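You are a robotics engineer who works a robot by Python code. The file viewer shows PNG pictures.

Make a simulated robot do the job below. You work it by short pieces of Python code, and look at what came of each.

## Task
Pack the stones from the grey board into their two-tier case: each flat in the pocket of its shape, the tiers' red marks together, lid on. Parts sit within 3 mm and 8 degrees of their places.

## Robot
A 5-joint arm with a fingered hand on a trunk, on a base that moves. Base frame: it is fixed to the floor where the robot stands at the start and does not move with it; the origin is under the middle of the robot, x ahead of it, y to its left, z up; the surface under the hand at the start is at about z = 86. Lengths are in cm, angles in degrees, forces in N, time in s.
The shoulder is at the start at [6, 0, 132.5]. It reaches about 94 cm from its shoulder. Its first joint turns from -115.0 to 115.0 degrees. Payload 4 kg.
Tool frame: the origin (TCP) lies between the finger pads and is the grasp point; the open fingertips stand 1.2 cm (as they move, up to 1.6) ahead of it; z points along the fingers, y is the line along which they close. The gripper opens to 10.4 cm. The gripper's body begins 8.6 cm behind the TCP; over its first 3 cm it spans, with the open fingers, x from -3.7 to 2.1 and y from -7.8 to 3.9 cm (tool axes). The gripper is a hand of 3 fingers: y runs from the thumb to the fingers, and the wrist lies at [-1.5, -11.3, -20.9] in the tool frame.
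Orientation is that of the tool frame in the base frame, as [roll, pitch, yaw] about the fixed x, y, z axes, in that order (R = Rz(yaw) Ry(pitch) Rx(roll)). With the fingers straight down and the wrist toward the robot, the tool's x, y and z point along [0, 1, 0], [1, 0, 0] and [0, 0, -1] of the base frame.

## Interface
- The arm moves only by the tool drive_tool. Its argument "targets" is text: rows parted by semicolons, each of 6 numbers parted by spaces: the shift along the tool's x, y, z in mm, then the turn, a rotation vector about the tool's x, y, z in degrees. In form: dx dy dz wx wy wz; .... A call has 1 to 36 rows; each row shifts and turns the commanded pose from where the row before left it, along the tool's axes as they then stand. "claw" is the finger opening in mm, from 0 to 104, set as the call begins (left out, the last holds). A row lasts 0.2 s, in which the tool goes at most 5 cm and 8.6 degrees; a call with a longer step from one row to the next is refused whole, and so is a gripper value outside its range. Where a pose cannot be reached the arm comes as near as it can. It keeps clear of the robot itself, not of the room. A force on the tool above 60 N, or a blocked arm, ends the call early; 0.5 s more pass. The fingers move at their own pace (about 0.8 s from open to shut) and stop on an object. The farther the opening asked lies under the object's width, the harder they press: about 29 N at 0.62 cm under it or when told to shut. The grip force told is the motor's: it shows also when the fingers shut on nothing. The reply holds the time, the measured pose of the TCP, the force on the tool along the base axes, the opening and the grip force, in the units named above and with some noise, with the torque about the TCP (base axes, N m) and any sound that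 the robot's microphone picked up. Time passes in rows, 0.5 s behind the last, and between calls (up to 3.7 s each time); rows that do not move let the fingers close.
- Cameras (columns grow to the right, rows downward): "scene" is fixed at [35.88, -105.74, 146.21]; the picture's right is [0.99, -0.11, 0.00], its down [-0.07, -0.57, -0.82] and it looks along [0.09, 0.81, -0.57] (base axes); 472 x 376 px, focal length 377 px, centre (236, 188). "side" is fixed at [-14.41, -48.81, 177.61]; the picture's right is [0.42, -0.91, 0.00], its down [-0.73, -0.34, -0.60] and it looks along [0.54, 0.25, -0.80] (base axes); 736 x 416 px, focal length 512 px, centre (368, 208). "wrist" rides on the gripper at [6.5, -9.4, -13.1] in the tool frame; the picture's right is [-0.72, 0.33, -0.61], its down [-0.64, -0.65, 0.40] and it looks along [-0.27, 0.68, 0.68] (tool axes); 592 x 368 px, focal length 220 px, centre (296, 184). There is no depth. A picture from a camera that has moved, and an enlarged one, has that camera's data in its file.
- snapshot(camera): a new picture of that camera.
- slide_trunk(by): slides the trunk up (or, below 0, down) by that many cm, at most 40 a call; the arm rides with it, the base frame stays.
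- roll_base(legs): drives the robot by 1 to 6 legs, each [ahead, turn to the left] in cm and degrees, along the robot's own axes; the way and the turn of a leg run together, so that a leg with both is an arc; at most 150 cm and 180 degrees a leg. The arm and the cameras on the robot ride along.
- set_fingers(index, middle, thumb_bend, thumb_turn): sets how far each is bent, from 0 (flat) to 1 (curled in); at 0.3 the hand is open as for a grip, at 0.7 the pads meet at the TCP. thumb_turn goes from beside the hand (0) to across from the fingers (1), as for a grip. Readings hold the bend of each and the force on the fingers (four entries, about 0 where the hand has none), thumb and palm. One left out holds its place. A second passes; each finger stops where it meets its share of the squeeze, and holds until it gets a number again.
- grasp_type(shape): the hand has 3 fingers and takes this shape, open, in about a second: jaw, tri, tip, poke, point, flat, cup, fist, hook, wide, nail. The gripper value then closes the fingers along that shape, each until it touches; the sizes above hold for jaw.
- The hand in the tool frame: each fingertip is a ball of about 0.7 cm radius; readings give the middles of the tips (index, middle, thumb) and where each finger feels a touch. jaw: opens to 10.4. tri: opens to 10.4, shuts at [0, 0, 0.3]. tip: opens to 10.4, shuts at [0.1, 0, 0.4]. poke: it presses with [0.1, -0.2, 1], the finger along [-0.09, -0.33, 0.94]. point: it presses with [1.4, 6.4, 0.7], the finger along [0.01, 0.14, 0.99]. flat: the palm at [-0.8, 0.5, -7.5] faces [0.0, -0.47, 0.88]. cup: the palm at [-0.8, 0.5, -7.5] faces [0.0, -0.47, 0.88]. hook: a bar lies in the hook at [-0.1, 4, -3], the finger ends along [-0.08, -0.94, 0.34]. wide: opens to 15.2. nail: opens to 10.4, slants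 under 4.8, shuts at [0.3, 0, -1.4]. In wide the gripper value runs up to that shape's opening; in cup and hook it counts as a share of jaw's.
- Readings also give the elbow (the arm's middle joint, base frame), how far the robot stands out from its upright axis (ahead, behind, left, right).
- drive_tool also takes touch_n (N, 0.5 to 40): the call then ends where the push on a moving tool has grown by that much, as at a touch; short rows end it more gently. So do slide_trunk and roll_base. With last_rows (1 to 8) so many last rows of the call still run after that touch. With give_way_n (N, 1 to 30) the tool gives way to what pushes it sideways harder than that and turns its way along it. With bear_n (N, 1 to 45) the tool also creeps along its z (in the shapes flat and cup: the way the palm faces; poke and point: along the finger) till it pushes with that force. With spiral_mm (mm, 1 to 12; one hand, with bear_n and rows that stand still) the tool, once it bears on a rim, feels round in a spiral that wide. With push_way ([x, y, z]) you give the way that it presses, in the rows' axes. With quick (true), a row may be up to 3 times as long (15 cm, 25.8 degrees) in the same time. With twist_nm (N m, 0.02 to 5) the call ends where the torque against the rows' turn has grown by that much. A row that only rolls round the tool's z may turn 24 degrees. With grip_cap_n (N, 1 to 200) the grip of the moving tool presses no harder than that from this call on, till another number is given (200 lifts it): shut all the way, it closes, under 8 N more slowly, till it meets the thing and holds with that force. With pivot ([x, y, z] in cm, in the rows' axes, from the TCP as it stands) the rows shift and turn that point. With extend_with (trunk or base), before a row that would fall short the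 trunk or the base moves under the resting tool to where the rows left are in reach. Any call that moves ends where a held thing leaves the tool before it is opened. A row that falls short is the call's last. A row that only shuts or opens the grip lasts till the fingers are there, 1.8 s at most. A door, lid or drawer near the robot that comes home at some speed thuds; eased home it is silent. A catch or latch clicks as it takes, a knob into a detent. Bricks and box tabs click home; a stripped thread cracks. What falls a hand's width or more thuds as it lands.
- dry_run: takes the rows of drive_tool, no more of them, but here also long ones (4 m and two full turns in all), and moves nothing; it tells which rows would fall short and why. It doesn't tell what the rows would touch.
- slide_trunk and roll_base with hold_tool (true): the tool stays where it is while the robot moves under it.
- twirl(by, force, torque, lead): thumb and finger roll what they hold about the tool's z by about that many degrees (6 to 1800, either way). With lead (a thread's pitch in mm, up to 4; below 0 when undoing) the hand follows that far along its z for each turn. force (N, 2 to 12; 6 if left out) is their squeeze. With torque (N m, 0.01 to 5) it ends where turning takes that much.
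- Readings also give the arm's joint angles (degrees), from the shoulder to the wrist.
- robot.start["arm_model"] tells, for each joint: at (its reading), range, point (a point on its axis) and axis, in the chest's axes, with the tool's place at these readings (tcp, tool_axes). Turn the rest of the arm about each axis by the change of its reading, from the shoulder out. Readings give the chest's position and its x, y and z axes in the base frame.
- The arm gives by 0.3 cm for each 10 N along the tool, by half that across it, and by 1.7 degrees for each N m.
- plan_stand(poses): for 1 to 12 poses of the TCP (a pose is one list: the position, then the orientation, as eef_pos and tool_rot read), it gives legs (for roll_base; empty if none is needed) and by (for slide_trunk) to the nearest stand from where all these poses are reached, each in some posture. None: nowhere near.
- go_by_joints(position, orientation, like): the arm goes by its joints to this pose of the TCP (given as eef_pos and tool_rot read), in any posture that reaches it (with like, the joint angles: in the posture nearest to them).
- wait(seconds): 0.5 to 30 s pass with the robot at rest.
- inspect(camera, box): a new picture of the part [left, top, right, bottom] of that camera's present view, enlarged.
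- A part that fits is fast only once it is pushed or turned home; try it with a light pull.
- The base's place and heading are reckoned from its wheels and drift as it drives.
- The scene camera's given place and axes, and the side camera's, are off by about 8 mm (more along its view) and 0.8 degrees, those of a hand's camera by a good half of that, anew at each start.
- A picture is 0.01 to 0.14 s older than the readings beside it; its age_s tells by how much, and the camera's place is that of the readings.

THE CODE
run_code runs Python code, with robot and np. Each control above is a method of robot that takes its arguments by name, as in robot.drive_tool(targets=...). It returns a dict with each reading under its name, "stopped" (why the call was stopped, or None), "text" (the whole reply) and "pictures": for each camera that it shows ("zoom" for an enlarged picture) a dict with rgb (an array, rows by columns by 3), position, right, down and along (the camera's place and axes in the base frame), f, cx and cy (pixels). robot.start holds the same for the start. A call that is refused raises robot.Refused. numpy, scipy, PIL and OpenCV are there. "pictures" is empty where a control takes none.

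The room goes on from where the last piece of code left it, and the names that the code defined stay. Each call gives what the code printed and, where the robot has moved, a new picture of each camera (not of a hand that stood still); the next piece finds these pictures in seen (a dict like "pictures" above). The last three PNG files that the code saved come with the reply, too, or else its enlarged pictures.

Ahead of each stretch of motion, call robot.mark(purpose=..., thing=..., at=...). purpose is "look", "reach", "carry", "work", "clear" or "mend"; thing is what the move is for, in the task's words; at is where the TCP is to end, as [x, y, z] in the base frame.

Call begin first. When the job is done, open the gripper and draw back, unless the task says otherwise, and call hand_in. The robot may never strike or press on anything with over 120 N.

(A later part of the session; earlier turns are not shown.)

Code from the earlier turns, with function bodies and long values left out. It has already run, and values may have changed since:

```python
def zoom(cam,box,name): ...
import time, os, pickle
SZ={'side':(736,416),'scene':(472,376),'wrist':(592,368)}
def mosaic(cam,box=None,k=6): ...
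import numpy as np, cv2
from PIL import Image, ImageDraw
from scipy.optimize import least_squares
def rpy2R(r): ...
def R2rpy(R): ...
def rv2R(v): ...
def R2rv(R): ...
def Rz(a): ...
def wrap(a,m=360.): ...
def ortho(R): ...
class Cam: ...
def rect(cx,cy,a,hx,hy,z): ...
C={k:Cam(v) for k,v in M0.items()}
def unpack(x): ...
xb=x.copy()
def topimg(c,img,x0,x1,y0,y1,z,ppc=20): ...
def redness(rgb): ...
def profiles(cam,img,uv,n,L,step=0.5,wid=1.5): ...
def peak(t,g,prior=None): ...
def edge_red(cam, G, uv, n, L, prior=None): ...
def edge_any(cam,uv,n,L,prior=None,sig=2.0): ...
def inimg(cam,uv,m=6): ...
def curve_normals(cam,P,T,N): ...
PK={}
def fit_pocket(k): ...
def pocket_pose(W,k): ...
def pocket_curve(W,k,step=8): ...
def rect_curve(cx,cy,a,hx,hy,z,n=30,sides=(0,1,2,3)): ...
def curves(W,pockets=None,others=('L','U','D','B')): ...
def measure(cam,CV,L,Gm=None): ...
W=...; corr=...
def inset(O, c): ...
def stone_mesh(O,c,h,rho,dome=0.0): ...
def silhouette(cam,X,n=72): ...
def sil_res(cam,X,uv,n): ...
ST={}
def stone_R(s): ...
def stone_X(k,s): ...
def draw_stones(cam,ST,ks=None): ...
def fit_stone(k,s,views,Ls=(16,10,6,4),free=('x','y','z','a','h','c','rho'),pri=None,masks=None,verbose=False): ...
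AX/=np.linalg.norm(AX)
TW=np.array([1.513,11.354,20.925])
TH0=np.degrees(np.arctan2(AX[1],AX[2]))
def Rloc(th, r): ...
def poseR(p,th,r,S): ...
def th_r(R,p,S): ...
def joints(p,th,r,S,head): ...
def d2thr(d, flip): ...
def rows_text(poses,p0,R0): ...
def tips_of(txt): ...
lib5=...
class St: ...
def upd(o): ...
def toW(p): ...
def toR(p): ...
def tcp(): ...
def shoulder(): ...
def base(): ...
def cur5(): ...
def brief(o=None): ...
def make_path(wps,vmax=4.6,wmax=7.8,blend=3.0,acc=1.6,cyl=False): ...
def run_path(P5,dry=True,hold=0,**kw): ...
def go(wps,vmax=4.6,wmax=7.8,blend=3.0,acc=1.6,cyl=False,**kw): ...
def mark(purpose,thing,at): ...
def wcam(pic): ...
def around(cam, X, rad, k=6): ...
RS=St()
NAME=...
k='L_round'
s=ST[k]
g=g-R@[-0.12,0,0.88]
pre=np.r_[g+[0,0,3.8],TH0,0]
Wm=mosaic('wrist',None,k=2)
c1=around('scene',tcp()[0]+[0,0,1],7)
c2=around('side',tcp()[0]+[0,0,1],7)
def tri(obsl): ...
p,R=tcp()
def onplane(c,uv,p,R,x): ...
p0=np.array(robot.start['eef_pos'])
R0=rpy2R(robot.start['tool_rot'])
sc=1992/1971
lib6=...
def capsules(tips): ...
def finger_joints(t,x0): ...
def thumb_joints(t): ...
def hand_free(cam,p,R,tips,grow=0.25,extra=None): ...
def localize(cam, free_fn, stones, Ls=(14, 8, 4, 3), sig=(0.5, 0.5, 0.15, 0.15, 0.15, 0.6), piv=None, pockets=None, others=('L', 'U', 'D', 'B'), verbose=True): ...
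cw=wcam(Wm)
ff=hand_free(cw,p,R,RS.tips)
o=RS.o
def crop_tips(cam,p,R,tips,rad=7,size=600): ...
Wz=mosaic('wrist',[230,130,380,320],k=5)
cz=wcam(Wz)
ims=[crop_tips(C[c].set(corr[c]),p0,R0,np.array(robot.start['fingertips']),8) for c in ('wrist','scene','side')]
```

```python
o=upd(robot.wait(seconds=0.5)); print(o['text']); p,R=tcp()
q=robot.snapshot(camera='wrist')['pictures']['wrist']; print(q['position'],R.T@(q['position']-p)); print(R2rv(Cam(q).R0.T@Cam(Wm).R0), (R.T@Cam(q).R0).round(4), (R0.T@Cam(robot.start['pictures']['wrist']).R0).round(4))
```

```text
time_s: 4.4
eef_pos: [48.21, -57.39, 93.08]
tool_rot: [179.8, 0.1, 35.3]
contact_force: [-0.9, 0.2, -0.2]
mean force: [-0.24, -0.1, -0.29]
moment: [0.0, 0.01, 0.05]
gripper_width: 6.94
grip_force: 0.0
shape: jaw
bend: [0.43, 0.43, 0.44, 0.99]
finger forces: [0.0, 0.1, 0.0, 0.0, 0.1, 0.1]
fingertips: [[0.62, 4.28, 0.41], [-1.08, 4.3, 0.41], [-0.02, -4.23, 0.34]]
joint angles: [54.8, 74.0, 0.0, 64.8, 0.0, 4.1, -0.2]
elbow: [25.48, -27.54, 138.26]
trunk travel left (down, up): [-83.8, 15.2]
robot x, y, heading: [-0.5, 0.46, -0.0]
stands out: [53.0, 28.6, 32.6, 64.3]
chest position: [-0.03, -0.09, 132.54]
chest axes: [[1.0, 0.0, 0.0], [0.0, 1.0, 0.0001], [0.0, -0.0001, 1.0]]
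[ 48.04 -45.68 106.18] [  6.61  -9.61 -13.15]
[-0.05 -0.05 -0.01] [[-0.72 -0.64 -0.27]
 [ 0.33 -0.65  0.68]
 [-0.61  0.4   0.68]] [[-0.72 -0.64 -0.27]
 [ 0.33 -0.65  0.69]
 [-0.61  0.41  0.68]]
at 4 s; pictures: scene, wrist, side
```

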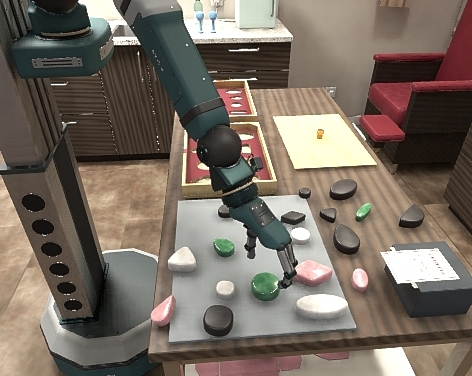

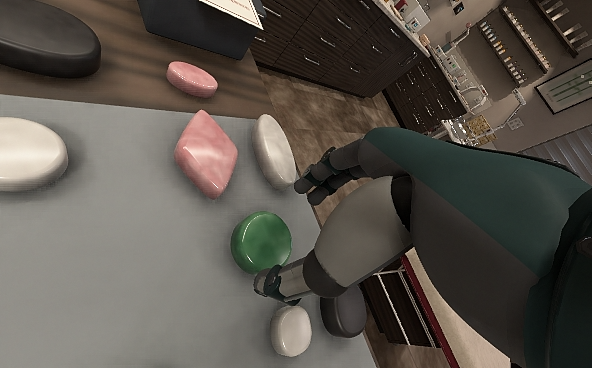

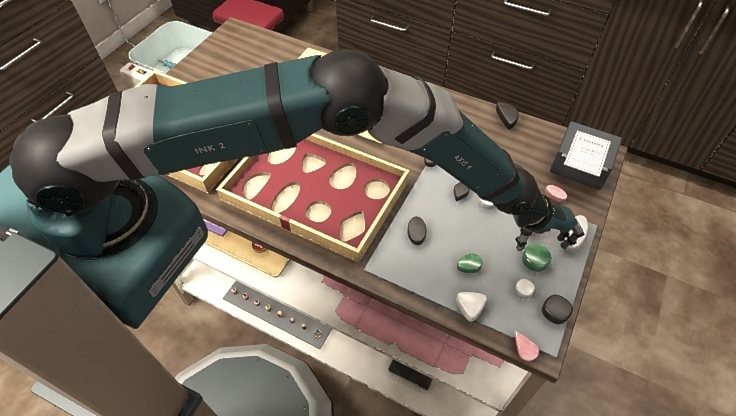

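```python
C['wrist'].set(corr['wrist'])
HE=dict(p=R0.T@(C['wrist'].p-p0),R=R0.T@C['wrist'].R); print(HE['p'])
def wcam(pic):
    c=Cam(pic); p,R=tcp(); c.p=p+R@HE['p']; c.R=R@HE['R']; return c
CAL=[dict(pr=p0,Rr=R0,cp=C['wrist'].p.copy(),cR=C['wrist'].R.copy(),seg=0)]; SEG=0
def apply_loc(cam,x,yaw=0.):
    # take the found tool position (and part of the found yaw) into the reckoned-to-world map
    p,R=tcp(); CAL.append(dict(pr=RS.pr.copy(),Rr=RS.Rr.copy(),cp=cam.p.copy(),cR=cam.R.copy(),seg=SEG))
    RS.ea+=yaw*x[5]; RS.et=p+x[:3]-Rz(RS.ea)@RS.pr
p,R=tcp(); cw=wcam(Wm)
x,_=localize(cw,hand_free(cw,p,R,RS.tips),list(ST),sig=(.5,.5,.5,.6,.6,.6),piv=p); apply_loc(cw,x)
k='L_round'; s=ST[k]
R,az=poseR(s['p'],TH0,0,shoulder()); g=s['p'].copy(); g[2]=s['p'][2]-s['h']/2+1.6; g=g-R@[-0.12,0,0.38]
print(g)
o=go([np.r_[g,TH0,0]],vmax=1.6,acc=0.8); brief()
o=upd(robot.drive_tool(targets='0 0 0 0 0 0',claw=0,grip_cap_n=12)); print(o['text'])
def views(rad=6,size=500,name='a.png',extra=None):
    p,R=tcp(); cz=wcam(mosaic('wrist',[215,145,365,320],k=4)); c1=around('scene',p,rad-1); c2=around('side',p,rad-1)
    ims=[]
    for c in (cz,c1,c2):
        ims.append(np.array(crop_tips(c,p,R,RS.tips,rad,size)))
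    Image.fromarray(np.hstack(ims)).save(name); return cz,c1,c2
cz,c1,c2=views(7,600)
```

```text
[  6.52  -9.1  -12.75]
loc [ 0.04  0.39  0.1   0.25  0.25 -0.01] sd [0.01 0.01 0.01] n 392 inl 0.96 {}
[ 48.14 -57.27  88.88]
t 6.1 stop: None | tcp [ 48.08 -57.04  88.96] th,r [36.7  0.2] yaw_y -55.1 F [-0.2, -0.3, 0.2] w 6.94 grip 0.1 ff [0.1, 0.1, 0.0, 0.0, 0.0, 0.0] base [0.  0.3 0. ] Sz 132.5
time_s: 7.6
eef_pos: [48.03, -57.43, 88.86]
tool_rot: [-179.7, 0.0, 34.9]
contact_force: [0.5, 0.2, -0.4]
mean force: [0.17, -0.18, 0.16]
moment: [0.01, -0.02, 0.02]
gripper_width: 5.03
grip_force: 12.0
shape: jaw
bend: [0.5, 0.51, 0.51, 1.0]
finger forces: [7.7, 3.4, 0.1, 0.0, 10.6, 0.1]
fingertips: [[0.61, 3.27, 0.4], [-1.09, 3.25, 0.4], [0.04, -3.29, 0.29]]
touch: [[0.54, 2.75, 0.41], [-0.91, 2.71, 0.37], [0.14, -2.76, 0.23]]
joint angles: [55.1, 80.6, 0.0, 58.9, 0.0, 3.6, 0.0]
elbow: [25.11, -27.99, 134.55]
joints allow a turn about the tool's z of: [0.0, 0.0]
trunk travel left (down, up): [-83.8, 15.2]
robot x, y, heading: [-0.5, 0.46, -0.0]
stands out: [52.6, 28.6, 32.6, 64.1]
chest position: [-0.02, -0.1, 132.53]
chest axes: [[1.0, 0.0, 0.0], [0.0, 1.0, 0.0001], [0.0, -0.0001, 1.0]]
at 8 s; pictures: scene, wrist, side, a.png
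```

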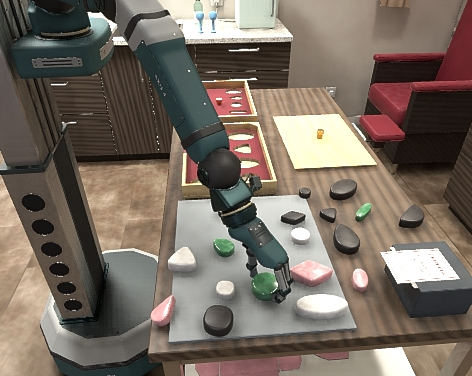

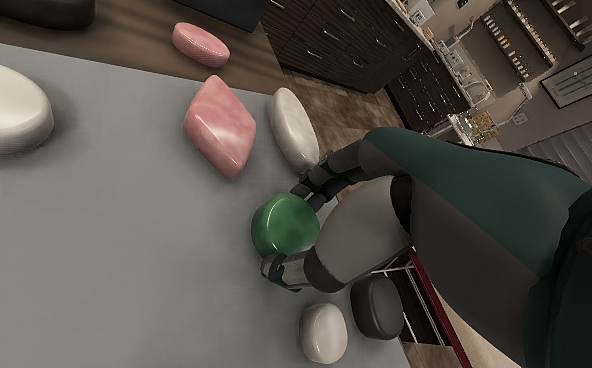

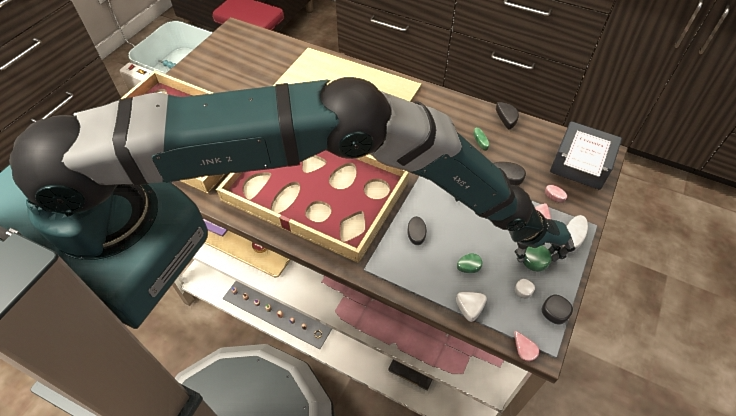

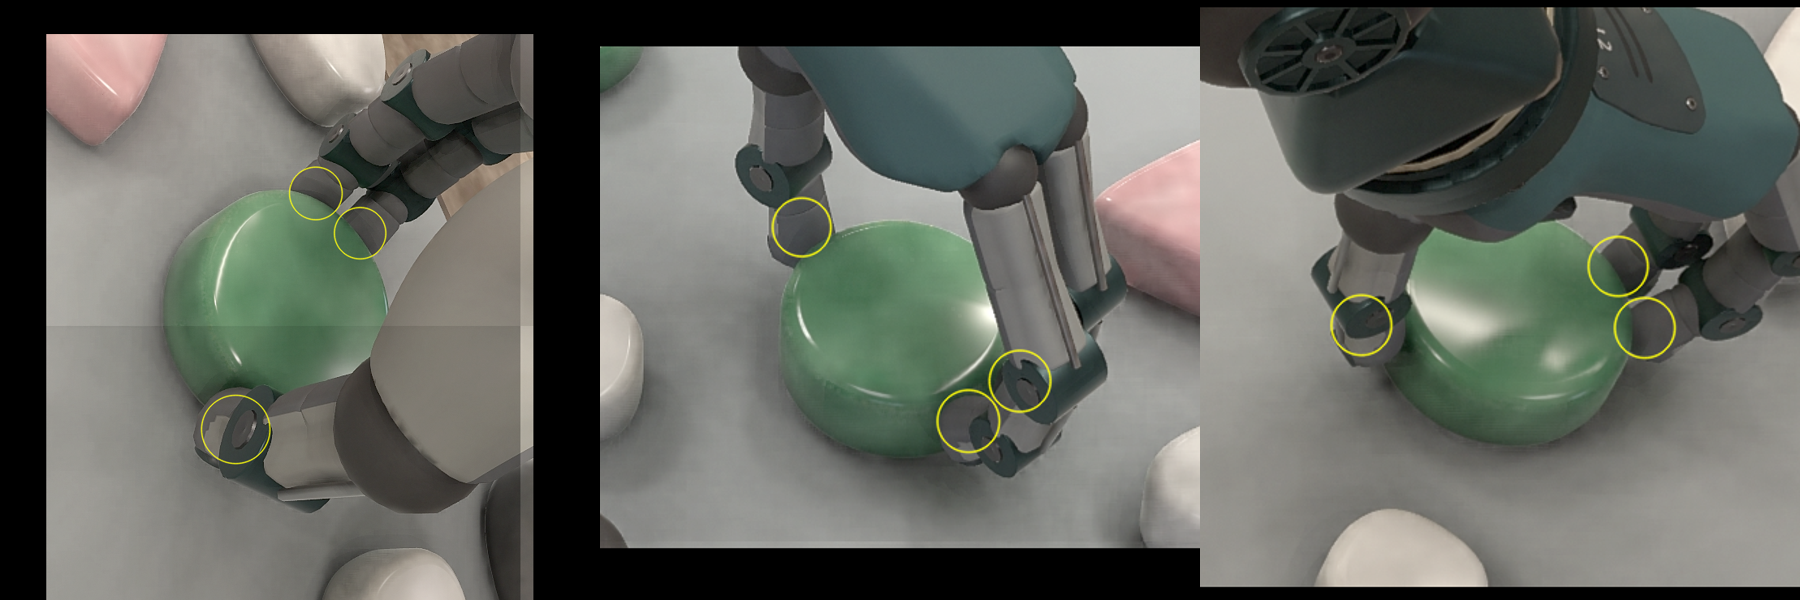

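```python
p,R=tcp()
def uncrop(cam,px,rad=7,size=600):
    uv=cam.proj(p); r=rad*cam.f/((p-cam.p)@cam.R[:,2]); return uv-r+np.array(px)*2*r/size
for n,a,b in [('mPIP',(425,388),(592,263)),('mDIP',(390,443),(535,322)),('thIP',(161,177),(175,316))]:
    print(n,(R.T@(tri([(c1,uncrop(c1,a)),(c2,uncrop(c2,b))])-p)).round(2))
def finger_joints(t,x0):
    y=t[1]; Y=[0.7,2,3.25,4.3,5.9]
    f=lambda v: np.interp(y,Y,v)
    sh=0.5 if x0>0 else 0
    return np.array([t[0],y+f([1.7,1.6,1.45,1.2,.4])-.3*sh,t[2]-f([.3,.6,.95,1.2,1.75])]),np.array([t[0],f([4.6,5.2,5.6,5.95,6.07])-2*sh,-f([2.4,2.9,3.3,3.7,4.3])]),np.array([x0,3.5-2*sh,-8.3])
def thumb_joints(t):
    y=-t[1]; Y=[0.8,3.3,4.23,5.95]; f=lambda v: np.interp(y,Y,v)
    return np.array([t[0],-y-f([1.5,.75,.4,-.7]),t[2]-f([1.6,2.05,2.15,2.2])]),np.array([0,-f([3.8,4.4,4.5,4.05]),-5.15])
def held_fit(k,s0,vs,free=('x','y','z','a','tx','ty'),Ls=(10,6,4,3),pri=None):
    p,R=tcp(); fr=[f for f in free if not(f=='a' and PK[k]['n']==0)]
    pr=dict(x=.5,y=.5,z=.3,a=10,tx=3,ty=3); pr.update(pri or {})
    return fit_stone(k,{a:b for a,b in s0.items() if a!='fit'},vs,Ls=Ls,free=fr,pri=pr,masks=[hand_free(c,p,R,RS.tips) for c in vs])
def set_held(k,s):
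    p,R=tcp(); RS.held=dict(k=k,p=R.T@(s['p']-p),R=R.T@stone_R(s))
def held_now(p=None,R=None):
    if p is None: p,R=tcp()
    h=RS.held; s=dict(ST[h['k']]); Q=R@h['R']; s['p']=p+R@h['p']
    z=Q[:,2]; ax=np.cross([0,0,1],z); n=np.linalg.norm(ax); t=ax/n*np.degrees(np.arctan2(n,z[2])) if n>1e-9 else np.zeros(3)
    Y=rv2R(t).T@Q; s['tilt']=t[:2]; s['a']=np.degrees(np.arctan2(Y[1,0],Y[0,0])); return s
cz=wcam(mosaic('wrist',[60,40,400,368],k=2))
x,_=localize(cz,hand_free(cz,p,R,RS.tips,extra=[stone_X(k,ST[k])]),[j for j in ST if j!=k],sig=(.5,.5,.5,.6,.6,.6),piv=p); apply_loc(cz,x)
s=held_fit(k,ST[k],[cz,c1,c2]); print(s); set_held(k,s); print(RS.held['p'])
pc,pa=pocket_pose(W,k); R2,az=poseR(pc,TH0,0,shoulder())
tg=pc+[0,0,0.6+s['h']/2]-R2@RS.held['p']; print(tg)
p,R=tcp()
mark('carry',NAME[k],tg-[0,0,1.4])
o=go([np.r_[p[:2],95,TH0,0],np.r_[tg[:2],95,TH0,0],np.r_[tg,TH0,0]],vmax=4.0,blend=2.5); brief()
cz,c1,c2=views(7,600)
```

```text
mPIP [-1.9   5.3  -3.27]
mDIP [-2.01  4.65 -0.96]
thIP [-0.88 -3.81 -1.73]
loc [-0.01 -0.17  0.    0.3   0.15 -0.06] sd [0.01 0.01 0.01] n 210 inl 0.90 {}
{'p': array([ 48.05, -57.36,  88.06]), 'a': 0.0, 'h': 2.27, 'c': 0.165, 'rho': 0.41, 'tilt': array([-0.13,  1.07]), 'fit': [(33, 0.88), (36, 1.0), (37, 0.97)]}
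[-0.09  0.12  0.9 ]
[ 50.67 -20.23  90.6 ]
t 10.8 stop: None | tcp [ 50.75 -20.26  90.53] th,r [37.1  0.3] yaw_y -26.6 F [-1.0, -0.2, -1.8] w 4.95 grip 12.1 ff [7.7, 3.6, 0.1, 0.1, 11.0, 0.0] base [0.  0.1 0. ] Sz 132.5
at 11 s; pictures: scene, wrist, side, a.png
```

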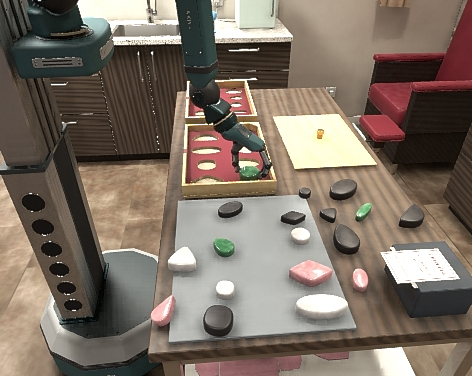

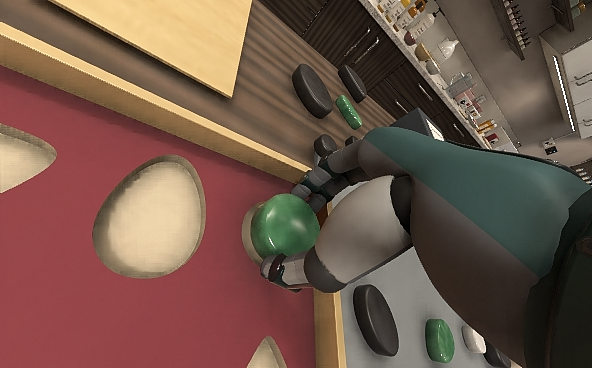

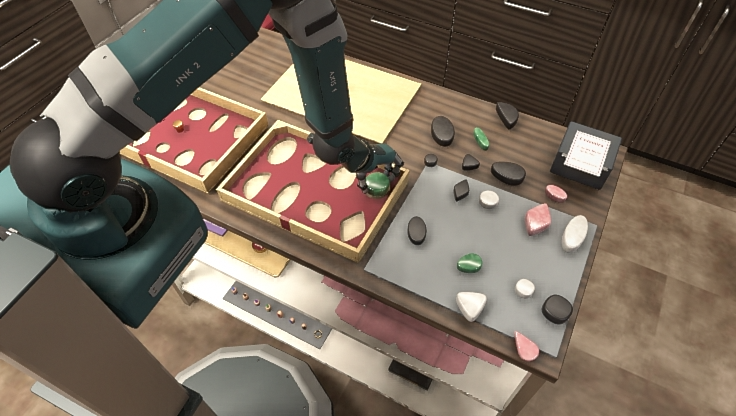

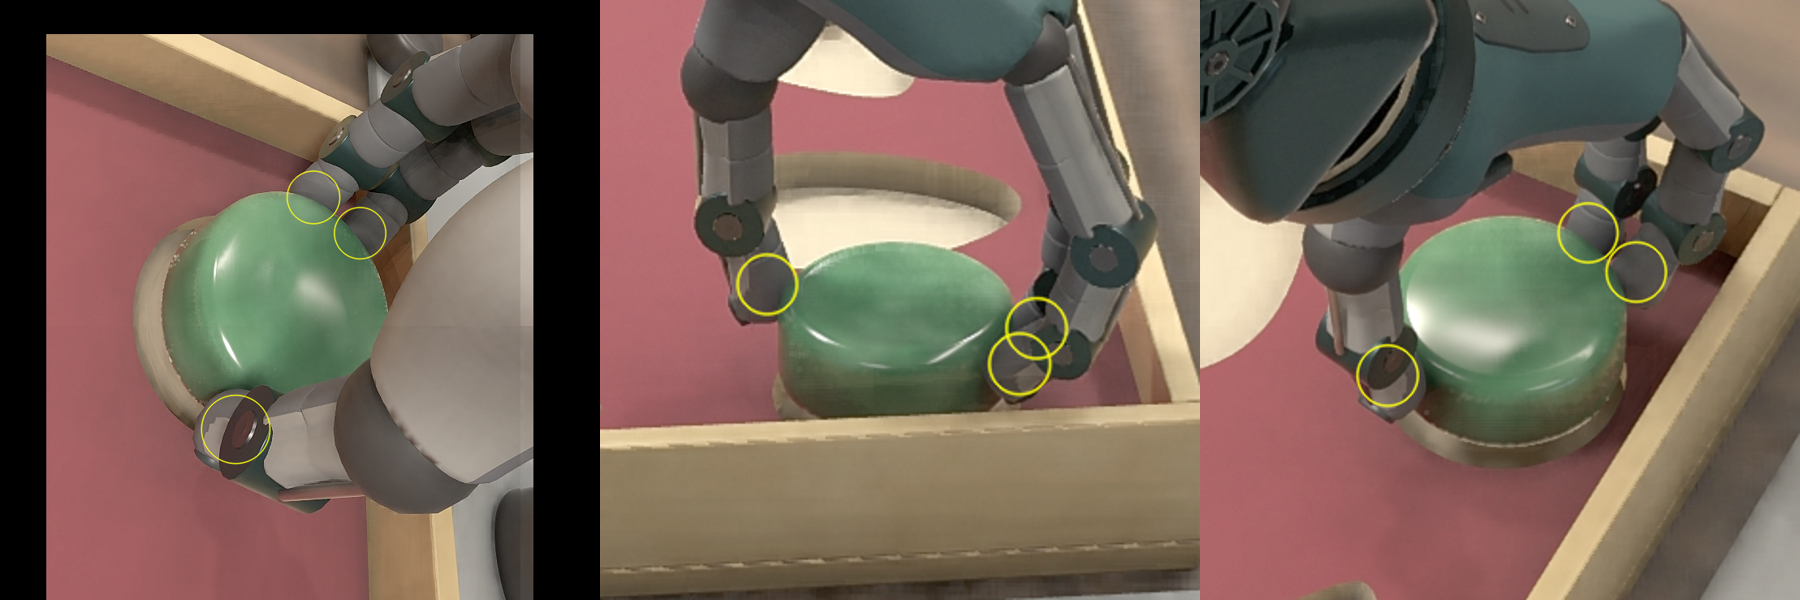

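```python
def finger_joints(t,x0):
    y=t[1]; Y=[0.7,2,3.25,4.3,5.9]
    f=lambda v: np.interp(y,Y,v)
    sh=0.5 if x0>0 else 0
    return np.array([t[0],y+f([1.7,1.55,1.4,1.2,.4])-.3*sh,t[2]-f([.7,1.0,1.25,1.35,1.75])]),np.array([t[0],f([4.2,4.8,5.3,5.8,6.07])-1.5*sh,-f([2.6,3.0,3.3,3.7,4.3])]),np.array([x0,3.3-2*sh,-8.3])
def thumb_joints(t):
    y=-t[1]; Y=[0.8,3.3,4.23,5.95]; f=lambda v: np.interp(y,Y,v)
    return np.array([t[0],-y-f([1.3,.6,.35,-.7]),t[2]-f([1.7,2.05,2.15,2.2])]),np.array([0,-f([3.6,4.2,4.4,4.05]),-5.15])
def look_held(k,fixed=True,Ls=(14,8,4,3),sig=(.5,.5,.3,.4,.4,.5),yaw=0.,k_=2,pri=None):
    p,R=tcp(); cz=wcam(mosaic('wrist',[0,0,400,368],k=k_)); s=held_now()
    x,inl=localize(cz,hand_free(cz,p,R,RS.tips,extra=[stone_X(k,s)]),[j for j in ST if j!=k],Ls=Ls,sig=sig,piv=p); apply_loc(cz,x,yaw)
    p,R=tcp(); s=held_now(); vs=[cz]
    if fixed: vs+=[around('scene',p,4.5),around('side',p,4.5)]
    s=held_fit(k,s,vs,pri=pri); old=RS.held['p'].copy(); set_held(k,s)
    print('held',s['p'].round(2),'a %.1f'%s['a'],'tilt',s['tilt'].round(1),s['fit'],'slip',(RS.held['p']-old).round(2))
    return s,vs
s,vs=look_held(k); pc,pa=pocket_pose(W,k); print('to pocket',(pc-s['p']).round(2))
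s1=held_fit(k,s,vs[:1]); s2=held_fit(k,s,vs[1:]); print(s1['p'],s1['tilt'],s2['p'],s2['tilt'])
def hand_pts(tips,n=7):
    P=[];r=[]
    for a,b,rr in capsules(tips):
        for s_ in np.linspace(0,1,n): P.append(a+s_*(b-a)); r.append(rr)
    th=np.asarray(tips[2]); P.append(th+[0,-.45,.35]); r.append(.45)
    return np.array(P),np.array(r)
def wall_clear(X,r,t):
    Q=(X-[W[t+'x'],W[t+'y'],0])@Rz(W[t+'a']); hx,hy=W['hx'],W['hy']; w=W['wall']; out=[]
    for c,h in (([hx-w/2,0],[w/2,hy]),([-hx+w/2,0],[w/2,hy]),([0,hy-w/2],[hx,w/2]),([0,-hy+w/2],[hx,w/2])):
        d=np.c_[np.abs(Q[:,:2]-c)-h,Q[:,2]-W[t+'z']]
        out.append((np.linalg.norm(np.maximum(d,0),axis=1)+np.minimum(d.max(1),0)-r).min())
    return np.array(out)
p,R=tcp()
for dz in (0,.8,1.3,1.5):
    for op in (0,.3):
        tp=RS.tips+np.array([[0,op,0],[0,op,0],[0,-op,0]]); P,r=hand_pts(tp); X=p+P@R.T-[0,0,dz]; print(dz,op,wall_clear(X,r,'L').round(2),round((X[:,2]-r).min()-W['Lin'],2))
```

```text
loc [-0.11 -0.13  0.01  0.17 -0.12  0.03] sd [0.01 0.01 0.01] n 490 inl 0.99 {}
held [ 50.68 -20.5   89.65] a 28.5 tilt [-2.2  0.6] [(33, 0.88), (55, 0.89), (44, 0.95)] slip [ 0.02 -0.04 -0.01]
to pocket [ 0.05  0.13 -1.68]
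[ 50.69 -20.54  89.58] [-1.87  1.15] [ 50.7  -20.49  89.64] [-2.37  0.51]
0 0 [ 1.01 12.35 26.45  0.89] 1.39
0 0.3 [ 0.86 12.29 26.43  0.84] 1.39
0.8 0 [ 0.7  12.06 26.31  0.49] 0.59
0.8 0.3 [ 0.48 12.01 26.28  0.4 ] 0.59
1.3 0 [ 0.67 11.91 26.23  0.42] 0.09
1.3 0.3 [ 0.44 11.85 26.21  0.34] 0.09
1.5 0 [ 0.66 11.85 26.2   0.4 ] -0.11
1.5 0.3 [ 0.44 11.79 26.18  0.31] -0.11
at 11 s; pictures: 184_zoom.png, 185_zoom.png, 186_zoom.png
```

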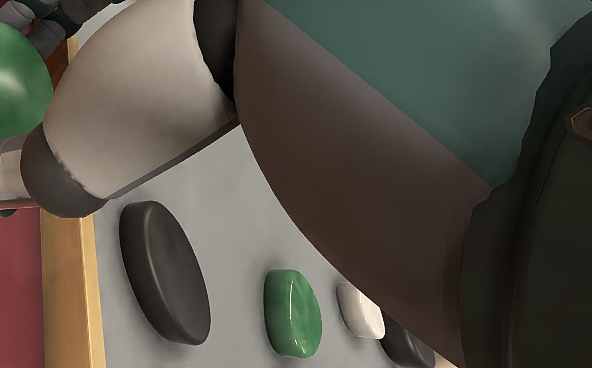

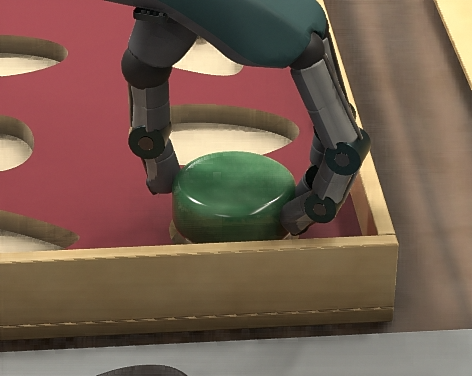

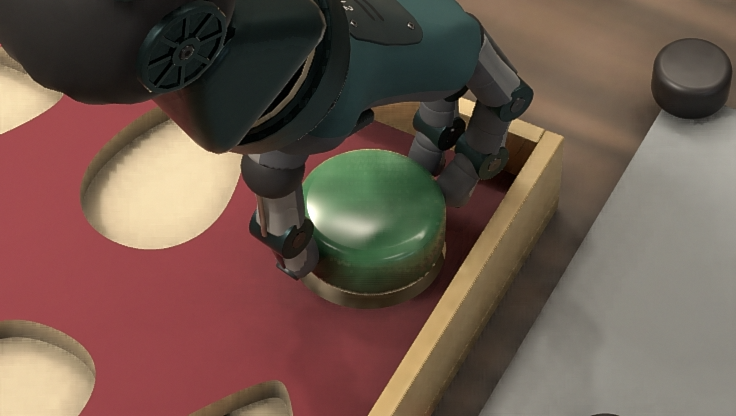

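```python
p,R=tcp(); q=cur5(); q[:2]+=(pc-s['p'])[:2]; q1=q.copy(); q1[2]-=0.3; q2=q.copy(); q2[2]-=1.27
o=go([q1,q2],vmax=0.4,acc=0.4,blend=0.2,touch_n=4); brief(); print(q2)
s,vs=look_held(k); print('to pocket',(pc-s['p']).round(2))
def show_fit(vs,items,center,rad=5,size=400,name='a.png',pockets=()):
    ims=[]
    for c in vs:
        uv=c.proj(center); r=rad*c.f/((center-c.p)@c.R[:,2]); sc=size/(2*r)
        M=np.array([[sc,0,size/2-sc*uv[0]+(sc-1)/2],[0,sc,size/2-sc*uv[1]+(sc-1)/2]])
        im=cv2.warpAffine((255*(c.rgb/255.)**.75).astype(np.uint8),M,(size,size),flags=cv2.INTER_CUBIC)
        for kk,ss in items:
            for P in silhouette(c,stone_X(kk,ss),36)[0]: cv2.circle(im,tuple(((P-uv)*sc+size/2).astype(int)),1,(0,255,255),-1)
        for kk in pockets:
            for P in c.proj(pocket_curve(W,kk,24)[0]): cv2.circle(im,tuple(((P-uv)*sc+size/2).astype(int)),1,(255,255,0),-1)
        ims.append(im)
    Image.fromarray(np.hstack(ims)).save(name)
show_fit(vs,[(k,s)],s['p'])
```

```text
t 12.2 stop: None | tcp [ 50.64 -20.41  89.21] th,r [37.  -0.1] yaw_y -26.2 F [-0.5, 0.0, -1.7] w 4.89 grip 12.0 ff [7.4, 4.0, 0.1, 0.0, 11.3, 0.1] base [-0.1  0.   0. ] Sz 132.5
[ 50.69 -20.27  89.27  37.1    0.32]
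loc [ 0.1   0.11  0.   -0.06 -0.03  0.04] sd [0.01 0.   0.01] n 451 inl 0.98 {}
held [ 50.75 -20.45  88.47] a 28.9 tilt [-5.   3.9] [(33, 0.82), (38, 0.74), (42, 0.88)] slip [-0.06  0.   -0.15]
to pocket [-0.02  0.08 -0.5 ]
at 12 s; pictures: scene, wrist, side, a.png
```

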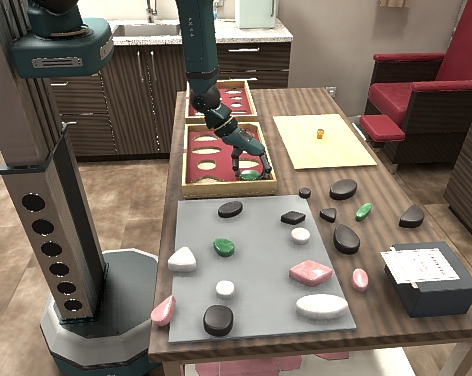

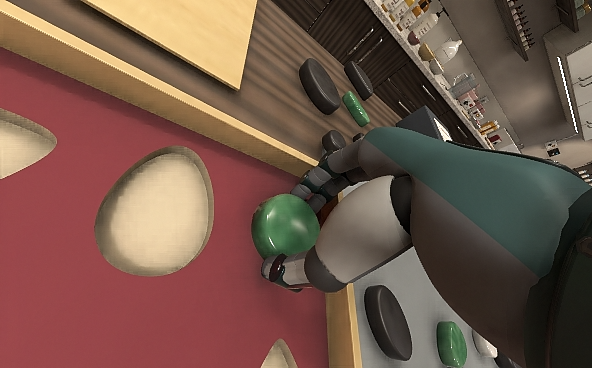

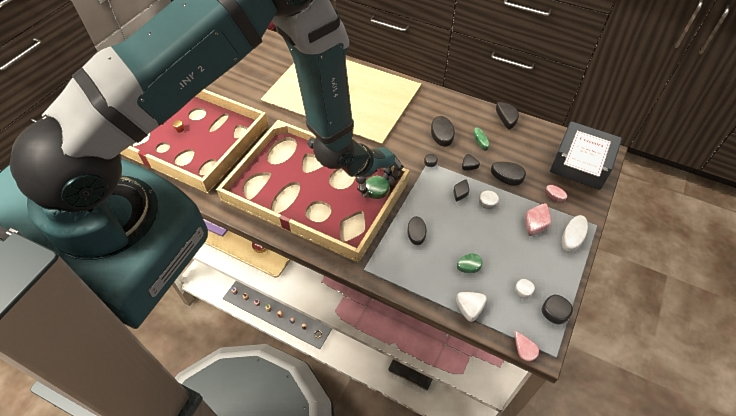

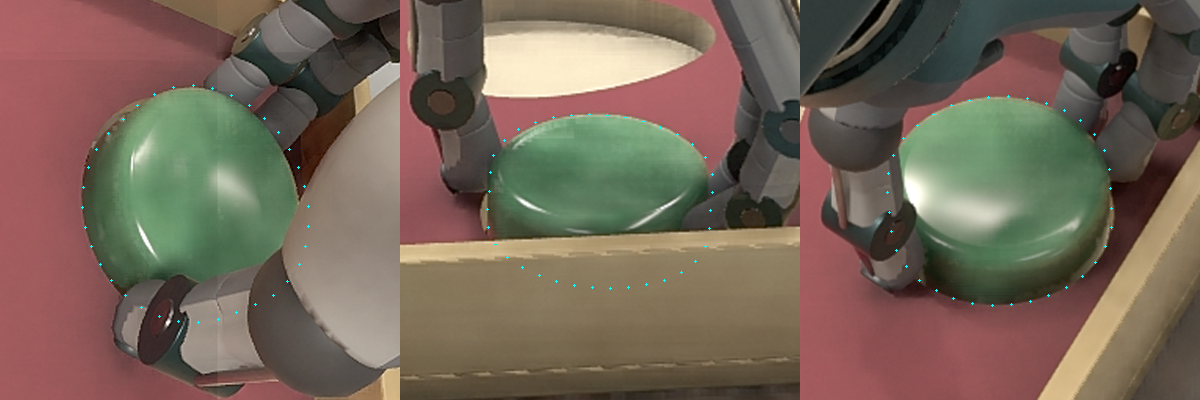

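```python
mark('clear',NAME[k],tcp()[0]+[0,0,6])
o=upd(robot.drive_tool(targets='0 0 0 0 0 0',claw=60)); brief(); print(RS.tips)
def seat(k):
    pc,pa=pocket_pose(W,k); s=dict(ST[k]); s.update(p=pc+[0,0,s['h']/2-(1.06 if k[0]=='L' else .74)],a=pa,tilt=np.zeros(2)); return s
ST[k]=seat(k); DONE=[k]
p,R=tcp(); vs=[wcam(mosaic('wrist',[215,145,365,320],k=3)),around('scene',p,4),around('side',p,4)]
show_fit(vs,[(k,ST[k])],ST[k]['p'])
# box with the card
for uv in [(1160,468),(1463,577)]: print(C['side'].onz([uv[0]+1600,uv[1]+380],86.05))
for a,b in [((1215,350),(1500,1097)),((1536,455),(1660,1375)),((1286,170),(1808,1078)),((1229,372),(1484,1113)),((1503,463),(1628,1355))]:
    print(tri([(C['side'],(a[0]+1600,a[1]+380)),(C['scene'],np.array(b)*1992/1971)]))
print(rect(*xb[42:48]))
```

```text
t 13.2 stop: None | tcp [ 50.62 -20.26  89.26] th,r [37.1 -0.1] yaw_y -26.2 F [0.9, -0.3, -0.6] w 6.12 grip 0.0 ff [0.0, 0.0, 0.1, 0.0, 0.1, 0.1] base [-0.   0.1  0. ] Sz 132.5
[[ 0.6   3.74  0.41]
 [-1.1   3.67  0.4 ]
 [-0.1  -3.78  0.34]]
[ 74.03 -54.55  86.05]
[ 73.47 -66.28  86.05]
[ 73.59 -54.65  93.34]
[ 72.78 -66.26  93.69]
[ 84.26 -55.03  93.3 ]
[ 72.67 -55.36  93.39]
[ 72.35 -65.3   93.38]
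[[ 70.12 -64.22  93.39]
 [ 81.51 -64.64  93.39]
 [ 81.8  -57.06  93.39]
 [ 70.4  -56.64  93.39]]
at 13 s; pictures: scene, wrist, side, a.png
```

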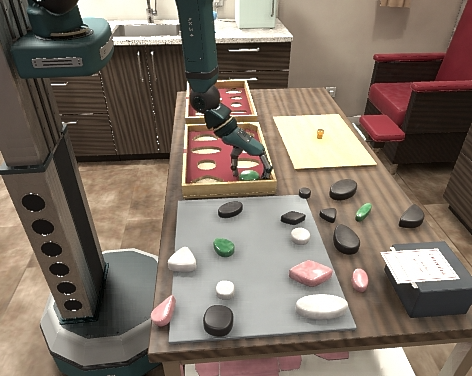

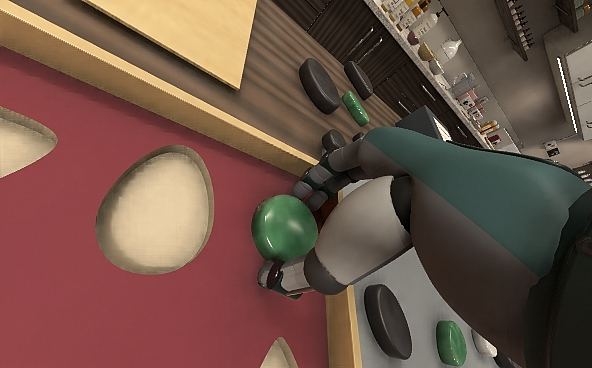

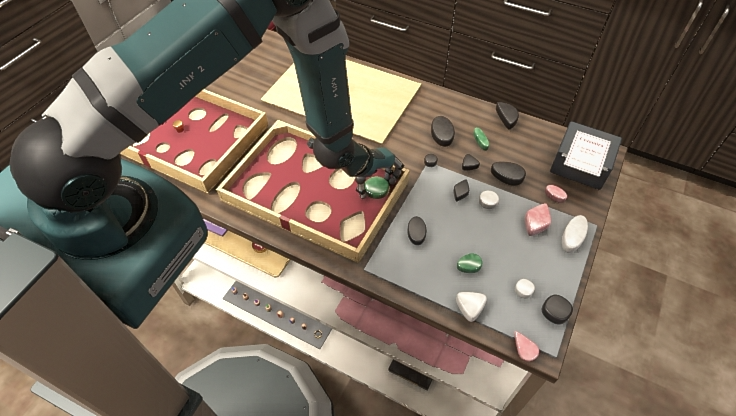

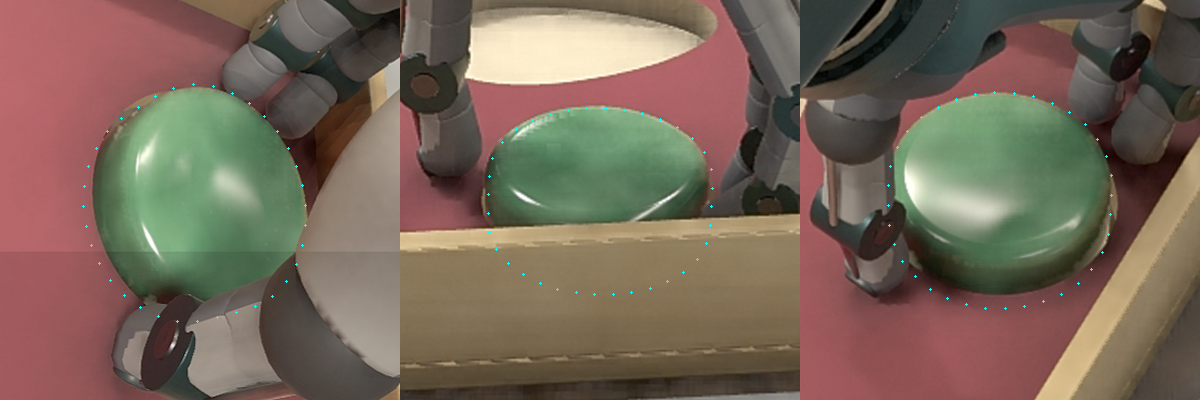

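```python
lib7=r'''
UN=np.stack([np.cos(np.radians(np.arange(0,360,6.))),np.sin(np.radians(np.arange(0,360,6.)))],-1)
SUP={k:(inset(PK[k]['O'],ST[k]['c'])@UN.T).max(0) for k in PK}
def sd_stone(X,k,s):
    Q=(X-s['p'])@stone_R(s); rho=s['rho']
    d=np.c_[(Q[:,:2]@UN.T-SUP[k]).max(1)+rho,np.abs(Q[:,2])-s['h']/2+rho]
    return np.linalg.norm(np.maximum(d,0),axis=1)+np.minimum(d.max(1),0)-rho
def sd_box(X,c,a,h):
    d=np.abs((X-c)@Rz(a))-h; return np.linalg.norm(np.maximum(d,0),axis=1)+np.minimum(d.max(1),0)
def scene_clear(X,r,stones,Wd=None,trays='LU'):
    Wd=Wd or W; out={}
    c=X.mean(0)
    for k,s in stones.items():
        if np.linalg.norm(s['p'][:2]-c[:2])<16: out[k]=(sd_stone(X,k,s)-r).min()
    if c[0]>55 and c[1]<-40:
        out['box']=(sd_box(X,[79.0,-60.6,89.6],-2.3,[5.7,6,3.8])-r).min()
        out['card']=min((sd_box(X,[75.96,-60.64,93.4],-2.1,[5.75,3.85,.1])-r).min(),(sd_box(X,[72.9,-60.4,93.1],-2.1,[.6,5,.35])-r).min())
    for t in trays:
        if abs(c[1]-Wd[t+'y'])<32:
            hx,hy,w=Wd['hx'],Wd['hy'],Wd['wall']; o=np.array([Wd[t+'x'],Wd[t+'y'],Wd[t+'z']-5]); Q=Rz(Wd[t+'a'])
            out['wall'+t]=min((sd_box(X,o+Q@cc,Wd[t+'a'],h)-r).min() for cc,h in(([hx-w/2,0,0],[w/2,hy,5]),([-hx+w/2,0,0],[w/2,hy,5]),([0,hy-w/2,0],[hx,w/2,5]),([0,-hy+w/2,0],[hx,w/2,5])))
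            if t=='L': out['key']=(sd_box(X,o+Q@[hx-w,hy-w,0],Wd[t+'a']+45,[1.75,1.75,5])-r).min()
            if t=='U': out['knob']=(sd_box(X,np.array([Wd['Ux'],Wd['Uy'],Wd['Uin']+1.3]),0,[1,1,1.3])-r).min()
    return out
def contact(k,phi,xs,side,pad=0.55):
    # ball moving along the closing axis at lateral place xs; returns y of its centre and the normal's deviation
    ey=np.array([np.cos(np.radians(phi)),np.sin(np.radians(phi))]); ex=np.array([-ey[1],ey[0]])
    ny=UN@ey*side; nx=UN@ex; m=ny>0.05
    y=(SUP[k][m]+pad-xs*nx[m])/ny[m]; w=np.exp(-(y-y.min())/0.01)
    return side*y.min(),np.degrees(np.arctan2((nx[m]*w).sum(),(ny[m]*w).sum()))
COM={}
for k in PK:
    M_=cv2.moments(inset(PK[k]['O'],ST[k]['c']).astype(np.float32)*100); COM[k]=np.array([M_['m10'],M_['m01']])/M_['m00']/100
def grasp2d(k,phi,cb=1.0):
    ey=np.array([np.cos(np.radians(phi)),np.sin(np.radians(phi))]); ex=np.array([-ey[1],ey[0]]); best=None
    for du in np.arange(-.6,.81,.1):
        u=COM[k]@ex+du
        yt,dt=contact(k,phi,u,-1); yi,di=contact(k,phi,u+.6*cb,1); ym,dm=contact(k,phi,u-1.1*cb,1)
        df=.65*di+.35*dm; q=max(abs(dt),abs(df),.6*abs(di),.6*abs(dm))
        c=q+12*abs(du-.1)
        if best is None or c<best['c']: best=dict(c=c,q=q,u=u,du=du,yt=yt,yi=yi,ym=ym,d=(dt,di,dm),ex=ex,ey=ey)
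    return best
def dvec(beta,gam):
    b,g=np.radians(beta),np.radians(gam); return np.array([np.sin(b)*np.cos(g),np.sin(g),np.cos(b)*np.cos(g)])
def grasp3d(k,phi,beta,gam,g2=None,top=None):
    # tool pose in the stone's frame
    g2=g2 or grasp2d(k,phi,np.cos(np.radians(beta))); s=ST[k]; d=dvec(beta,gam)
    yh=np.array([0,1.,0])-d[1]*d; yh/=np.linalg.norm(yh)
    Rg=np.array([np.r_[g2['ey'],0],[0,0,-1.],np.cross(np.r_[g2['ey'],0],[0,0,-1.])]).T@np.array([yh,d,np.cross(yh,d)])
    yf=max(g2['yi'],g2['ym']); yc=(yf+g2['yt'])/2; cg=np.cos(np.radians(gam))
    tips=np.array([[.61,(g2['yi']-yc)/cg,.4],[-1.09,(g2['ym']-yc)/cg,.4],[0,(g2['yt']-yc)/cg,.32]])
    c=np.r_[g2['u']*g2['ex']+yc*g2['ey'],0]; pg=c-Rg@[0,0,.36]
    z=(tips@Rg.T+pg)[:,2]; lim=s['h']/2-s['rho']-(0.1 if top is None else top)
    dz=min(lim-z[2],lim+.1-z[0],lim+.4-z[1]); pg[2]+=dz; z=z+dz
    return dict(k=k,phi=phi,beta=beta,gam=gam,Rg=Rg,pg=pg,tips=tips,w=(yf-g2['yt'])/cg-1.2,q=g2['q'],du=g2['du'],ins=z.min()+s['h']/2-.78,z=z+s['h']/2,d=g2['d'])
def open_tips(w): y=w/2+.8; return np.array([[.61,y,.4],[-1.09,y,.4],[0,-y,.32]])
TBL=dict(c=np.array([60.3,-9.2]),a=-2.4,h=np.array([31.8-2.2,59.3-2.2]))
def sd_table(P):
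    d=np.abs((np.asarray(P)-TBL['c'])@Rz(TBL['a'])[:2,:2])-TBL['h']; return np.linalg.norm(np.maximum(d,0),axis=-1)+np.minimum(d.max(-1),0)
def ray_of(p,R,flip):
    a=R@AX; az=np.degrees(np.arctan2(a[1],a[0]))+(180 if flip else 0); w=p-R@TW
    return w,wrap(az)
RHO=np.arange(18,72,.5)
def min_rho(w,az,need=27.0):
    P=w[:2]-RHO[:,None]*[np.cos(np.radians(az)),np.sin(np.radians(az))]; ok=(sd_table(P)>=need)&((P[:,1]<45)|(P[:,0]<15))&(P[:,0]<100)
    return RHO[ok.argmax()] if ok.any() else 99
def options(k,stones,Wd=None,trays='LU',phis=range(0,360,5),betas=range(-30,31,5),gams=(-5,0,5),qmax=32):
    Wd=Wd or W; s=ST[k]; pc,pa=pocket_pose(Wd,k); n=PK[k]['n']; out=[]
    others={j:v for j,v in stones.items() if j!=k}; dep=1.06 if k[0]=='L' else .74
    for phi in phis:
        g2c={}
        for beta in betas:
            cb=round(np.cos(np.radians(beta)),1)
            if cb not in g2c: g2c[cb]=grasp2d(k,phi,cb)
            if g2c[cb]['q']>qmax: continue
            for gam in gams:
                g=grasp3d(k,phi,beta,gam,g2c[cb])
                if g['w']>8.6: continue
                Rs=stone_R(s); p1=s['p']+Rs@g['pg']; R1=Rs@g['Rg']; c1=None
                for f1 in(0,1):
                    w1,az1=ray_of(p1,R1,f1); r1=min_rho(w1,az1)
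                    if r1>69 or abs(d2thr(R1.T@[0,0,-1.],f1)[1])>169: continue
                    for j in range(max(n,1)):
                        R2=Rz(pa+j*360/max(n,1)); ins=min(g['ins'],dep-.1); ps=pc+[0,0,s['h']/2-ins]
                        p2=ps+R2@g['pg']; Rr=R2@g['Rg']; c2=None
                        for f2 in(0,1):
                            w2,az2=ray_of(p2,Rr,f2); r2=min_rho(w2,az2)
                            if r2>69 or abs(d2thr(Rr.T@[0,0,-1.],f2)[1])>169: continue
                            if c1 is None:
                                P,r=hand_pts(open_tips(g['w']+1.1)); c1=scene_clear(p1+P@R1.T,r,others,Wd,trays)
                            if c2 is None:
                                P,r=hand_pts(g['tips']+np.array([[0,.15,0],[0,.15,0],[0,-.15,0]])); c2=scene_clear(p2+P@Rr.T,r,others,Wd,trays)
                            m1=min(c1.values(),default=9); m2=min(c2.values(),default=9)
                            cost=(g['q']/12)**2+(beta/16)**2+(gam/7)**2+2*(g['du']-.1)**2+6*max(0,.6-g['ins'])**2*4+(f1+f2)*1.0+12*max(0,.4-m1)**2+20*max(0,.3-m2)**2+.12*max(0,r1-63)**2+.12*max(0,r2-63)**2
                            out.append(dict(g,f1=f1,f2=f2,j=j,w1=w1,az1=az1,r1=r1,w2=w2,az2=az2,r2=r2,m1=m1,m2=m2,o1=min(c1,key=c1.get) if c1 else '',o2=min(c2,key=c2.get),cost=cost))
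    return sorted(out,key=lambda o:o['cost'])
def standpt(o,i): w,az,r=o['w%d'%i],o['az%d'%i],o['r%d'%i]; return w[:2]-r*np.array([np.cos(np.radians(az)),np.sin(np.radians(az))])
def pr_opt(o): print('%s c%.1f phi%d b%d g%d q%.0f du%.1f w%.1f ins%.2f f%d%d az%.0f/%.0f r%.0f/%.0f m%.2f(%s)/%.2f(%s) S'%(o['k'],o['cost'],o['phi'],o['beta'],o['gam'],o['q'],o['du'],o['w'],o['ins'],o['f1'],o['f2'],o['az1'],o['az2'],o['r1'],o['r2'],o['m1'],o['o1'],o['m2'],o['o2']),standpt(o,1).round(0),standpt(o,2).round(0))
def distinct(os_,n=4,tol=25):
    out=[]
    for o in os_:
        if all(abs(o['az1']-b['az1'])>tol or abs(o['az2']-b['az2'])>tol or (o['f1'],o['f2'])!=(b['f1'],b['f2']) for b in out): out.append(o)
        if len(out)>=n: break
    return out
'''
open('lib7.py','w').write(lib7); exec(lib7)
t0=time.time(); OPT={}
for k in ['L_oval','L_half','L_egg','L_long','L_dia','L_tri','L_sq']:
    stones=dict(ST); stones.update({j+'':ST[j] for j in ST})
    n=PK[k]['n']; OPT[k]=options(k,stones,phis=range(0,360,5))
    for o in distinct(OPT[k]): pr_opt(o)
    print(round(time.time()-t0))
```

```text
L_oval c2.7 phi310 b0 g0 q20 du-0.0 w6.6 ins0.90 f00 az-18/-52 r63/58 m3.75(U_long)/0.26(wallL) S [ 4. -6.] [ 8. 59.]
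L_oval c4.1 phi320 b-15 g0 q21 du-0.0 w7.2 ins0.62 f00 az11/-23 r62/37 m3.89(U_small)/0.55(wallL) S [  2. -44.] [ 5. 22.]
L_oval c5.6 phi40 b10 g0 q21 du-0.0 w7.3 ins0.80 f01 az59/25 r64/65 m3.93(U_long)/0.19(key) S [ 36. -93.] [  3. -17.]
L_oval c6.5 phi345 b10 g0 q21 du0.1 w8.5 ins0.80 f01 az4/-30 r61/66 m3.11(U_small)/0.05(wallL) S [  2. -33.] [ 5. 33.]
7
L_half c5.6 phi250 b20 g0 q18 du0.1 w4.8 ins0.70 f01 az86/43 r42/66 m4.71(U_long)/0.48(wallL) S [ 82. -95.] [  2. -31.]
L_half c5.8 phi160 b-20 g0 q20 du0.1 w7.5 ins0.50 f01 az45/2 r57/50 m5.82(U_long)/0.20(wallL) S [ 38. -93.] [4. 7.]
L_half c8.1 phi25 b-10 g0 q23 du0.3 w7.4 ins0.71 f10 az78/36 r68/35 m8.57(box)/0.25(wallL) S [ 74. -94.] [  3. -24.]
L_half c24.9 phi165 b30 g-5 q21 du0.1 w7.8 ins0.18 f01 az-6/-49 r69/68 m4.20(U_long)/-0.24(wallL) S [  2. -30.] [ 6. 43.]
10
L_egg c1.6 phi295 b-10 g0 q12 du-0.2 w5.6 ins0.71 f00 az37/-54 r56/61 m4.10(U_long)/0.61(L_round) S [ 16. -89.] [ 6. 46.]
L_egg c2.9 phi60 b20 g0 q14 du0.1 w5.8 ins0.70 f00 az125/33 r42/45 m1.98(U_round)/2.12(L_round) S [ 99. -92.] [  2. -43.]
L_egg c3.3 phi325 b-10 g0 q20 du0.3 w6.8 ins0.71 f00 az67/-24 r38/38 m2.52(U_long)/0.35(wallL) S [ 51. -93.] [4. 7.]
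L_egg c3.3 phi185 b10 g0 q9 du0.1 w7.7 ins0.80 f11 az81/-10 r60/60 m0.53(U_tri)/0.18(wallL) S [ 61. -93.] [ 4. -3.]
16
L_long c1.7 phi90 b-15 g0 q4 du0.1 w4.0 ins0.62 f00 az103/-73 r20/66 m0.35(L_dia)/3.40(wallL) S [ 67. -94.] [15. 71.]
L_long c1.9 phi80 b15 g-5 q8 du0.1 w4.3 ins0.70 f00 az57/60 r22/64 m0.33(L_dia)/3.03(wallL) S [ 38. -93.] [  2. -70.]
L_long c2.0 phi280 b-10 g0 q10 du0.1 w4.2 ins0.71 f10 az107/-69 r44/62 m1.00(L_dia)/3.91(wallL) S [ 64. -94.] [12. 66.]
L_long c2.3 phi260 b15 g0 q8 du0.1 w4.2 ins0.74 f10 az55/59 r48/62 m1.25(L_dia)/3.36(wallL) S [ 37. -93.] [  1. -66.]
20
L_dia c0.2 phi60 b5 g0 q5 du0.1 w5.0 ins0.85 f00 az46/51 r38/50 m2.10(L_long)/0.32(wallL) S [ 24. -92.] [  1. -68.]
L_dia c1.4 phi60 b-15 g0 q5 du0.1 w5.0 ins0.62 f00 az72/77 r26/60 m1.93(L_long)/0.17(wallL) S [ 48. -93.] [ 25. -92.]
L_dia c1.5 phi245 b10 g0 q4 du0.1 w5.0 ins0.80 f10 az45/50 r63/48 m0.61(L_long)/0.25(wallL) S [ 21. -91.] [  1. -65.]
L_dia c1.8 phi125 b-10 g0 q8 du0.1 w5.1 ins0.71 f01 az131/-44 r41/63 m1.84(L_long)/0.55(wallL) S [ 94. -94.] [ 5. 17.]
32
L_tri c0.2 phi240 b0 g0 q5 du0.1 w5.3 ins0.90 f00 az139/-2 r60/36 m4.33(U_sq)/0.51(wallL) S [ 88. -95.] [ 4. -3.]
L_tri c0.2 phi120 b0 g0 q5 du0.1 w5.3 ins0.90 f00 az19/-2 r22/36 m2.28(U_egg)/0.51(wallL) S [  1. -61.] [ 4. -3.]
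L_tri c1.2 phi130 b-15 g0 q6 du0.3 w5.3 ins0.62 f00 az48/27 r28/42 m1.84(U_egg)/0.37(wallL) S [  7. -81.] [  3. -31.]
L_tri c1.4 phi230 b15 g0 q6 du-0.3 w5.3 ins0.74 f00 az110/-31 r36/42 m4.33(U_sq)/0.66(wallL) S [ 49. -93.] [ 5. 25.]
46
L_sq c0.4 phi355 b0 g0 q8 du0.1 w5.0 ins0.90 f00 az-25/-7 r28/25 m3.92(U_tear)/1.07(wallL) S [  2. -48.] [ 3. -8.]
L_sq c0.4 phi85 b0 g0 q8 du0.1 w5.0 ins0.90 f00 az65/-7 r20/25 m0.39(U_sq)/1.07(wallL) S [ 27. -92.] [ 3. -8.]
L_sq c0.4 phi170 b0 g0 q8 du0.1 w5.0 ins0.90 f00 az150/-12 r52/25 m3.25(U_tear)/1.11(wallL) S [ 94. -94.] [ 4. -5.]
L_sq c0.7 phi340 b5 g0 q9 du0.1 w5.1 ins0.85 f00 az-47/61 r40/64 m3.75(U_sq)/3.28(wallL) S [  3. -27.] [  4. -77.]
71
at 13 s; pictures: none, as the robot has not moved
```

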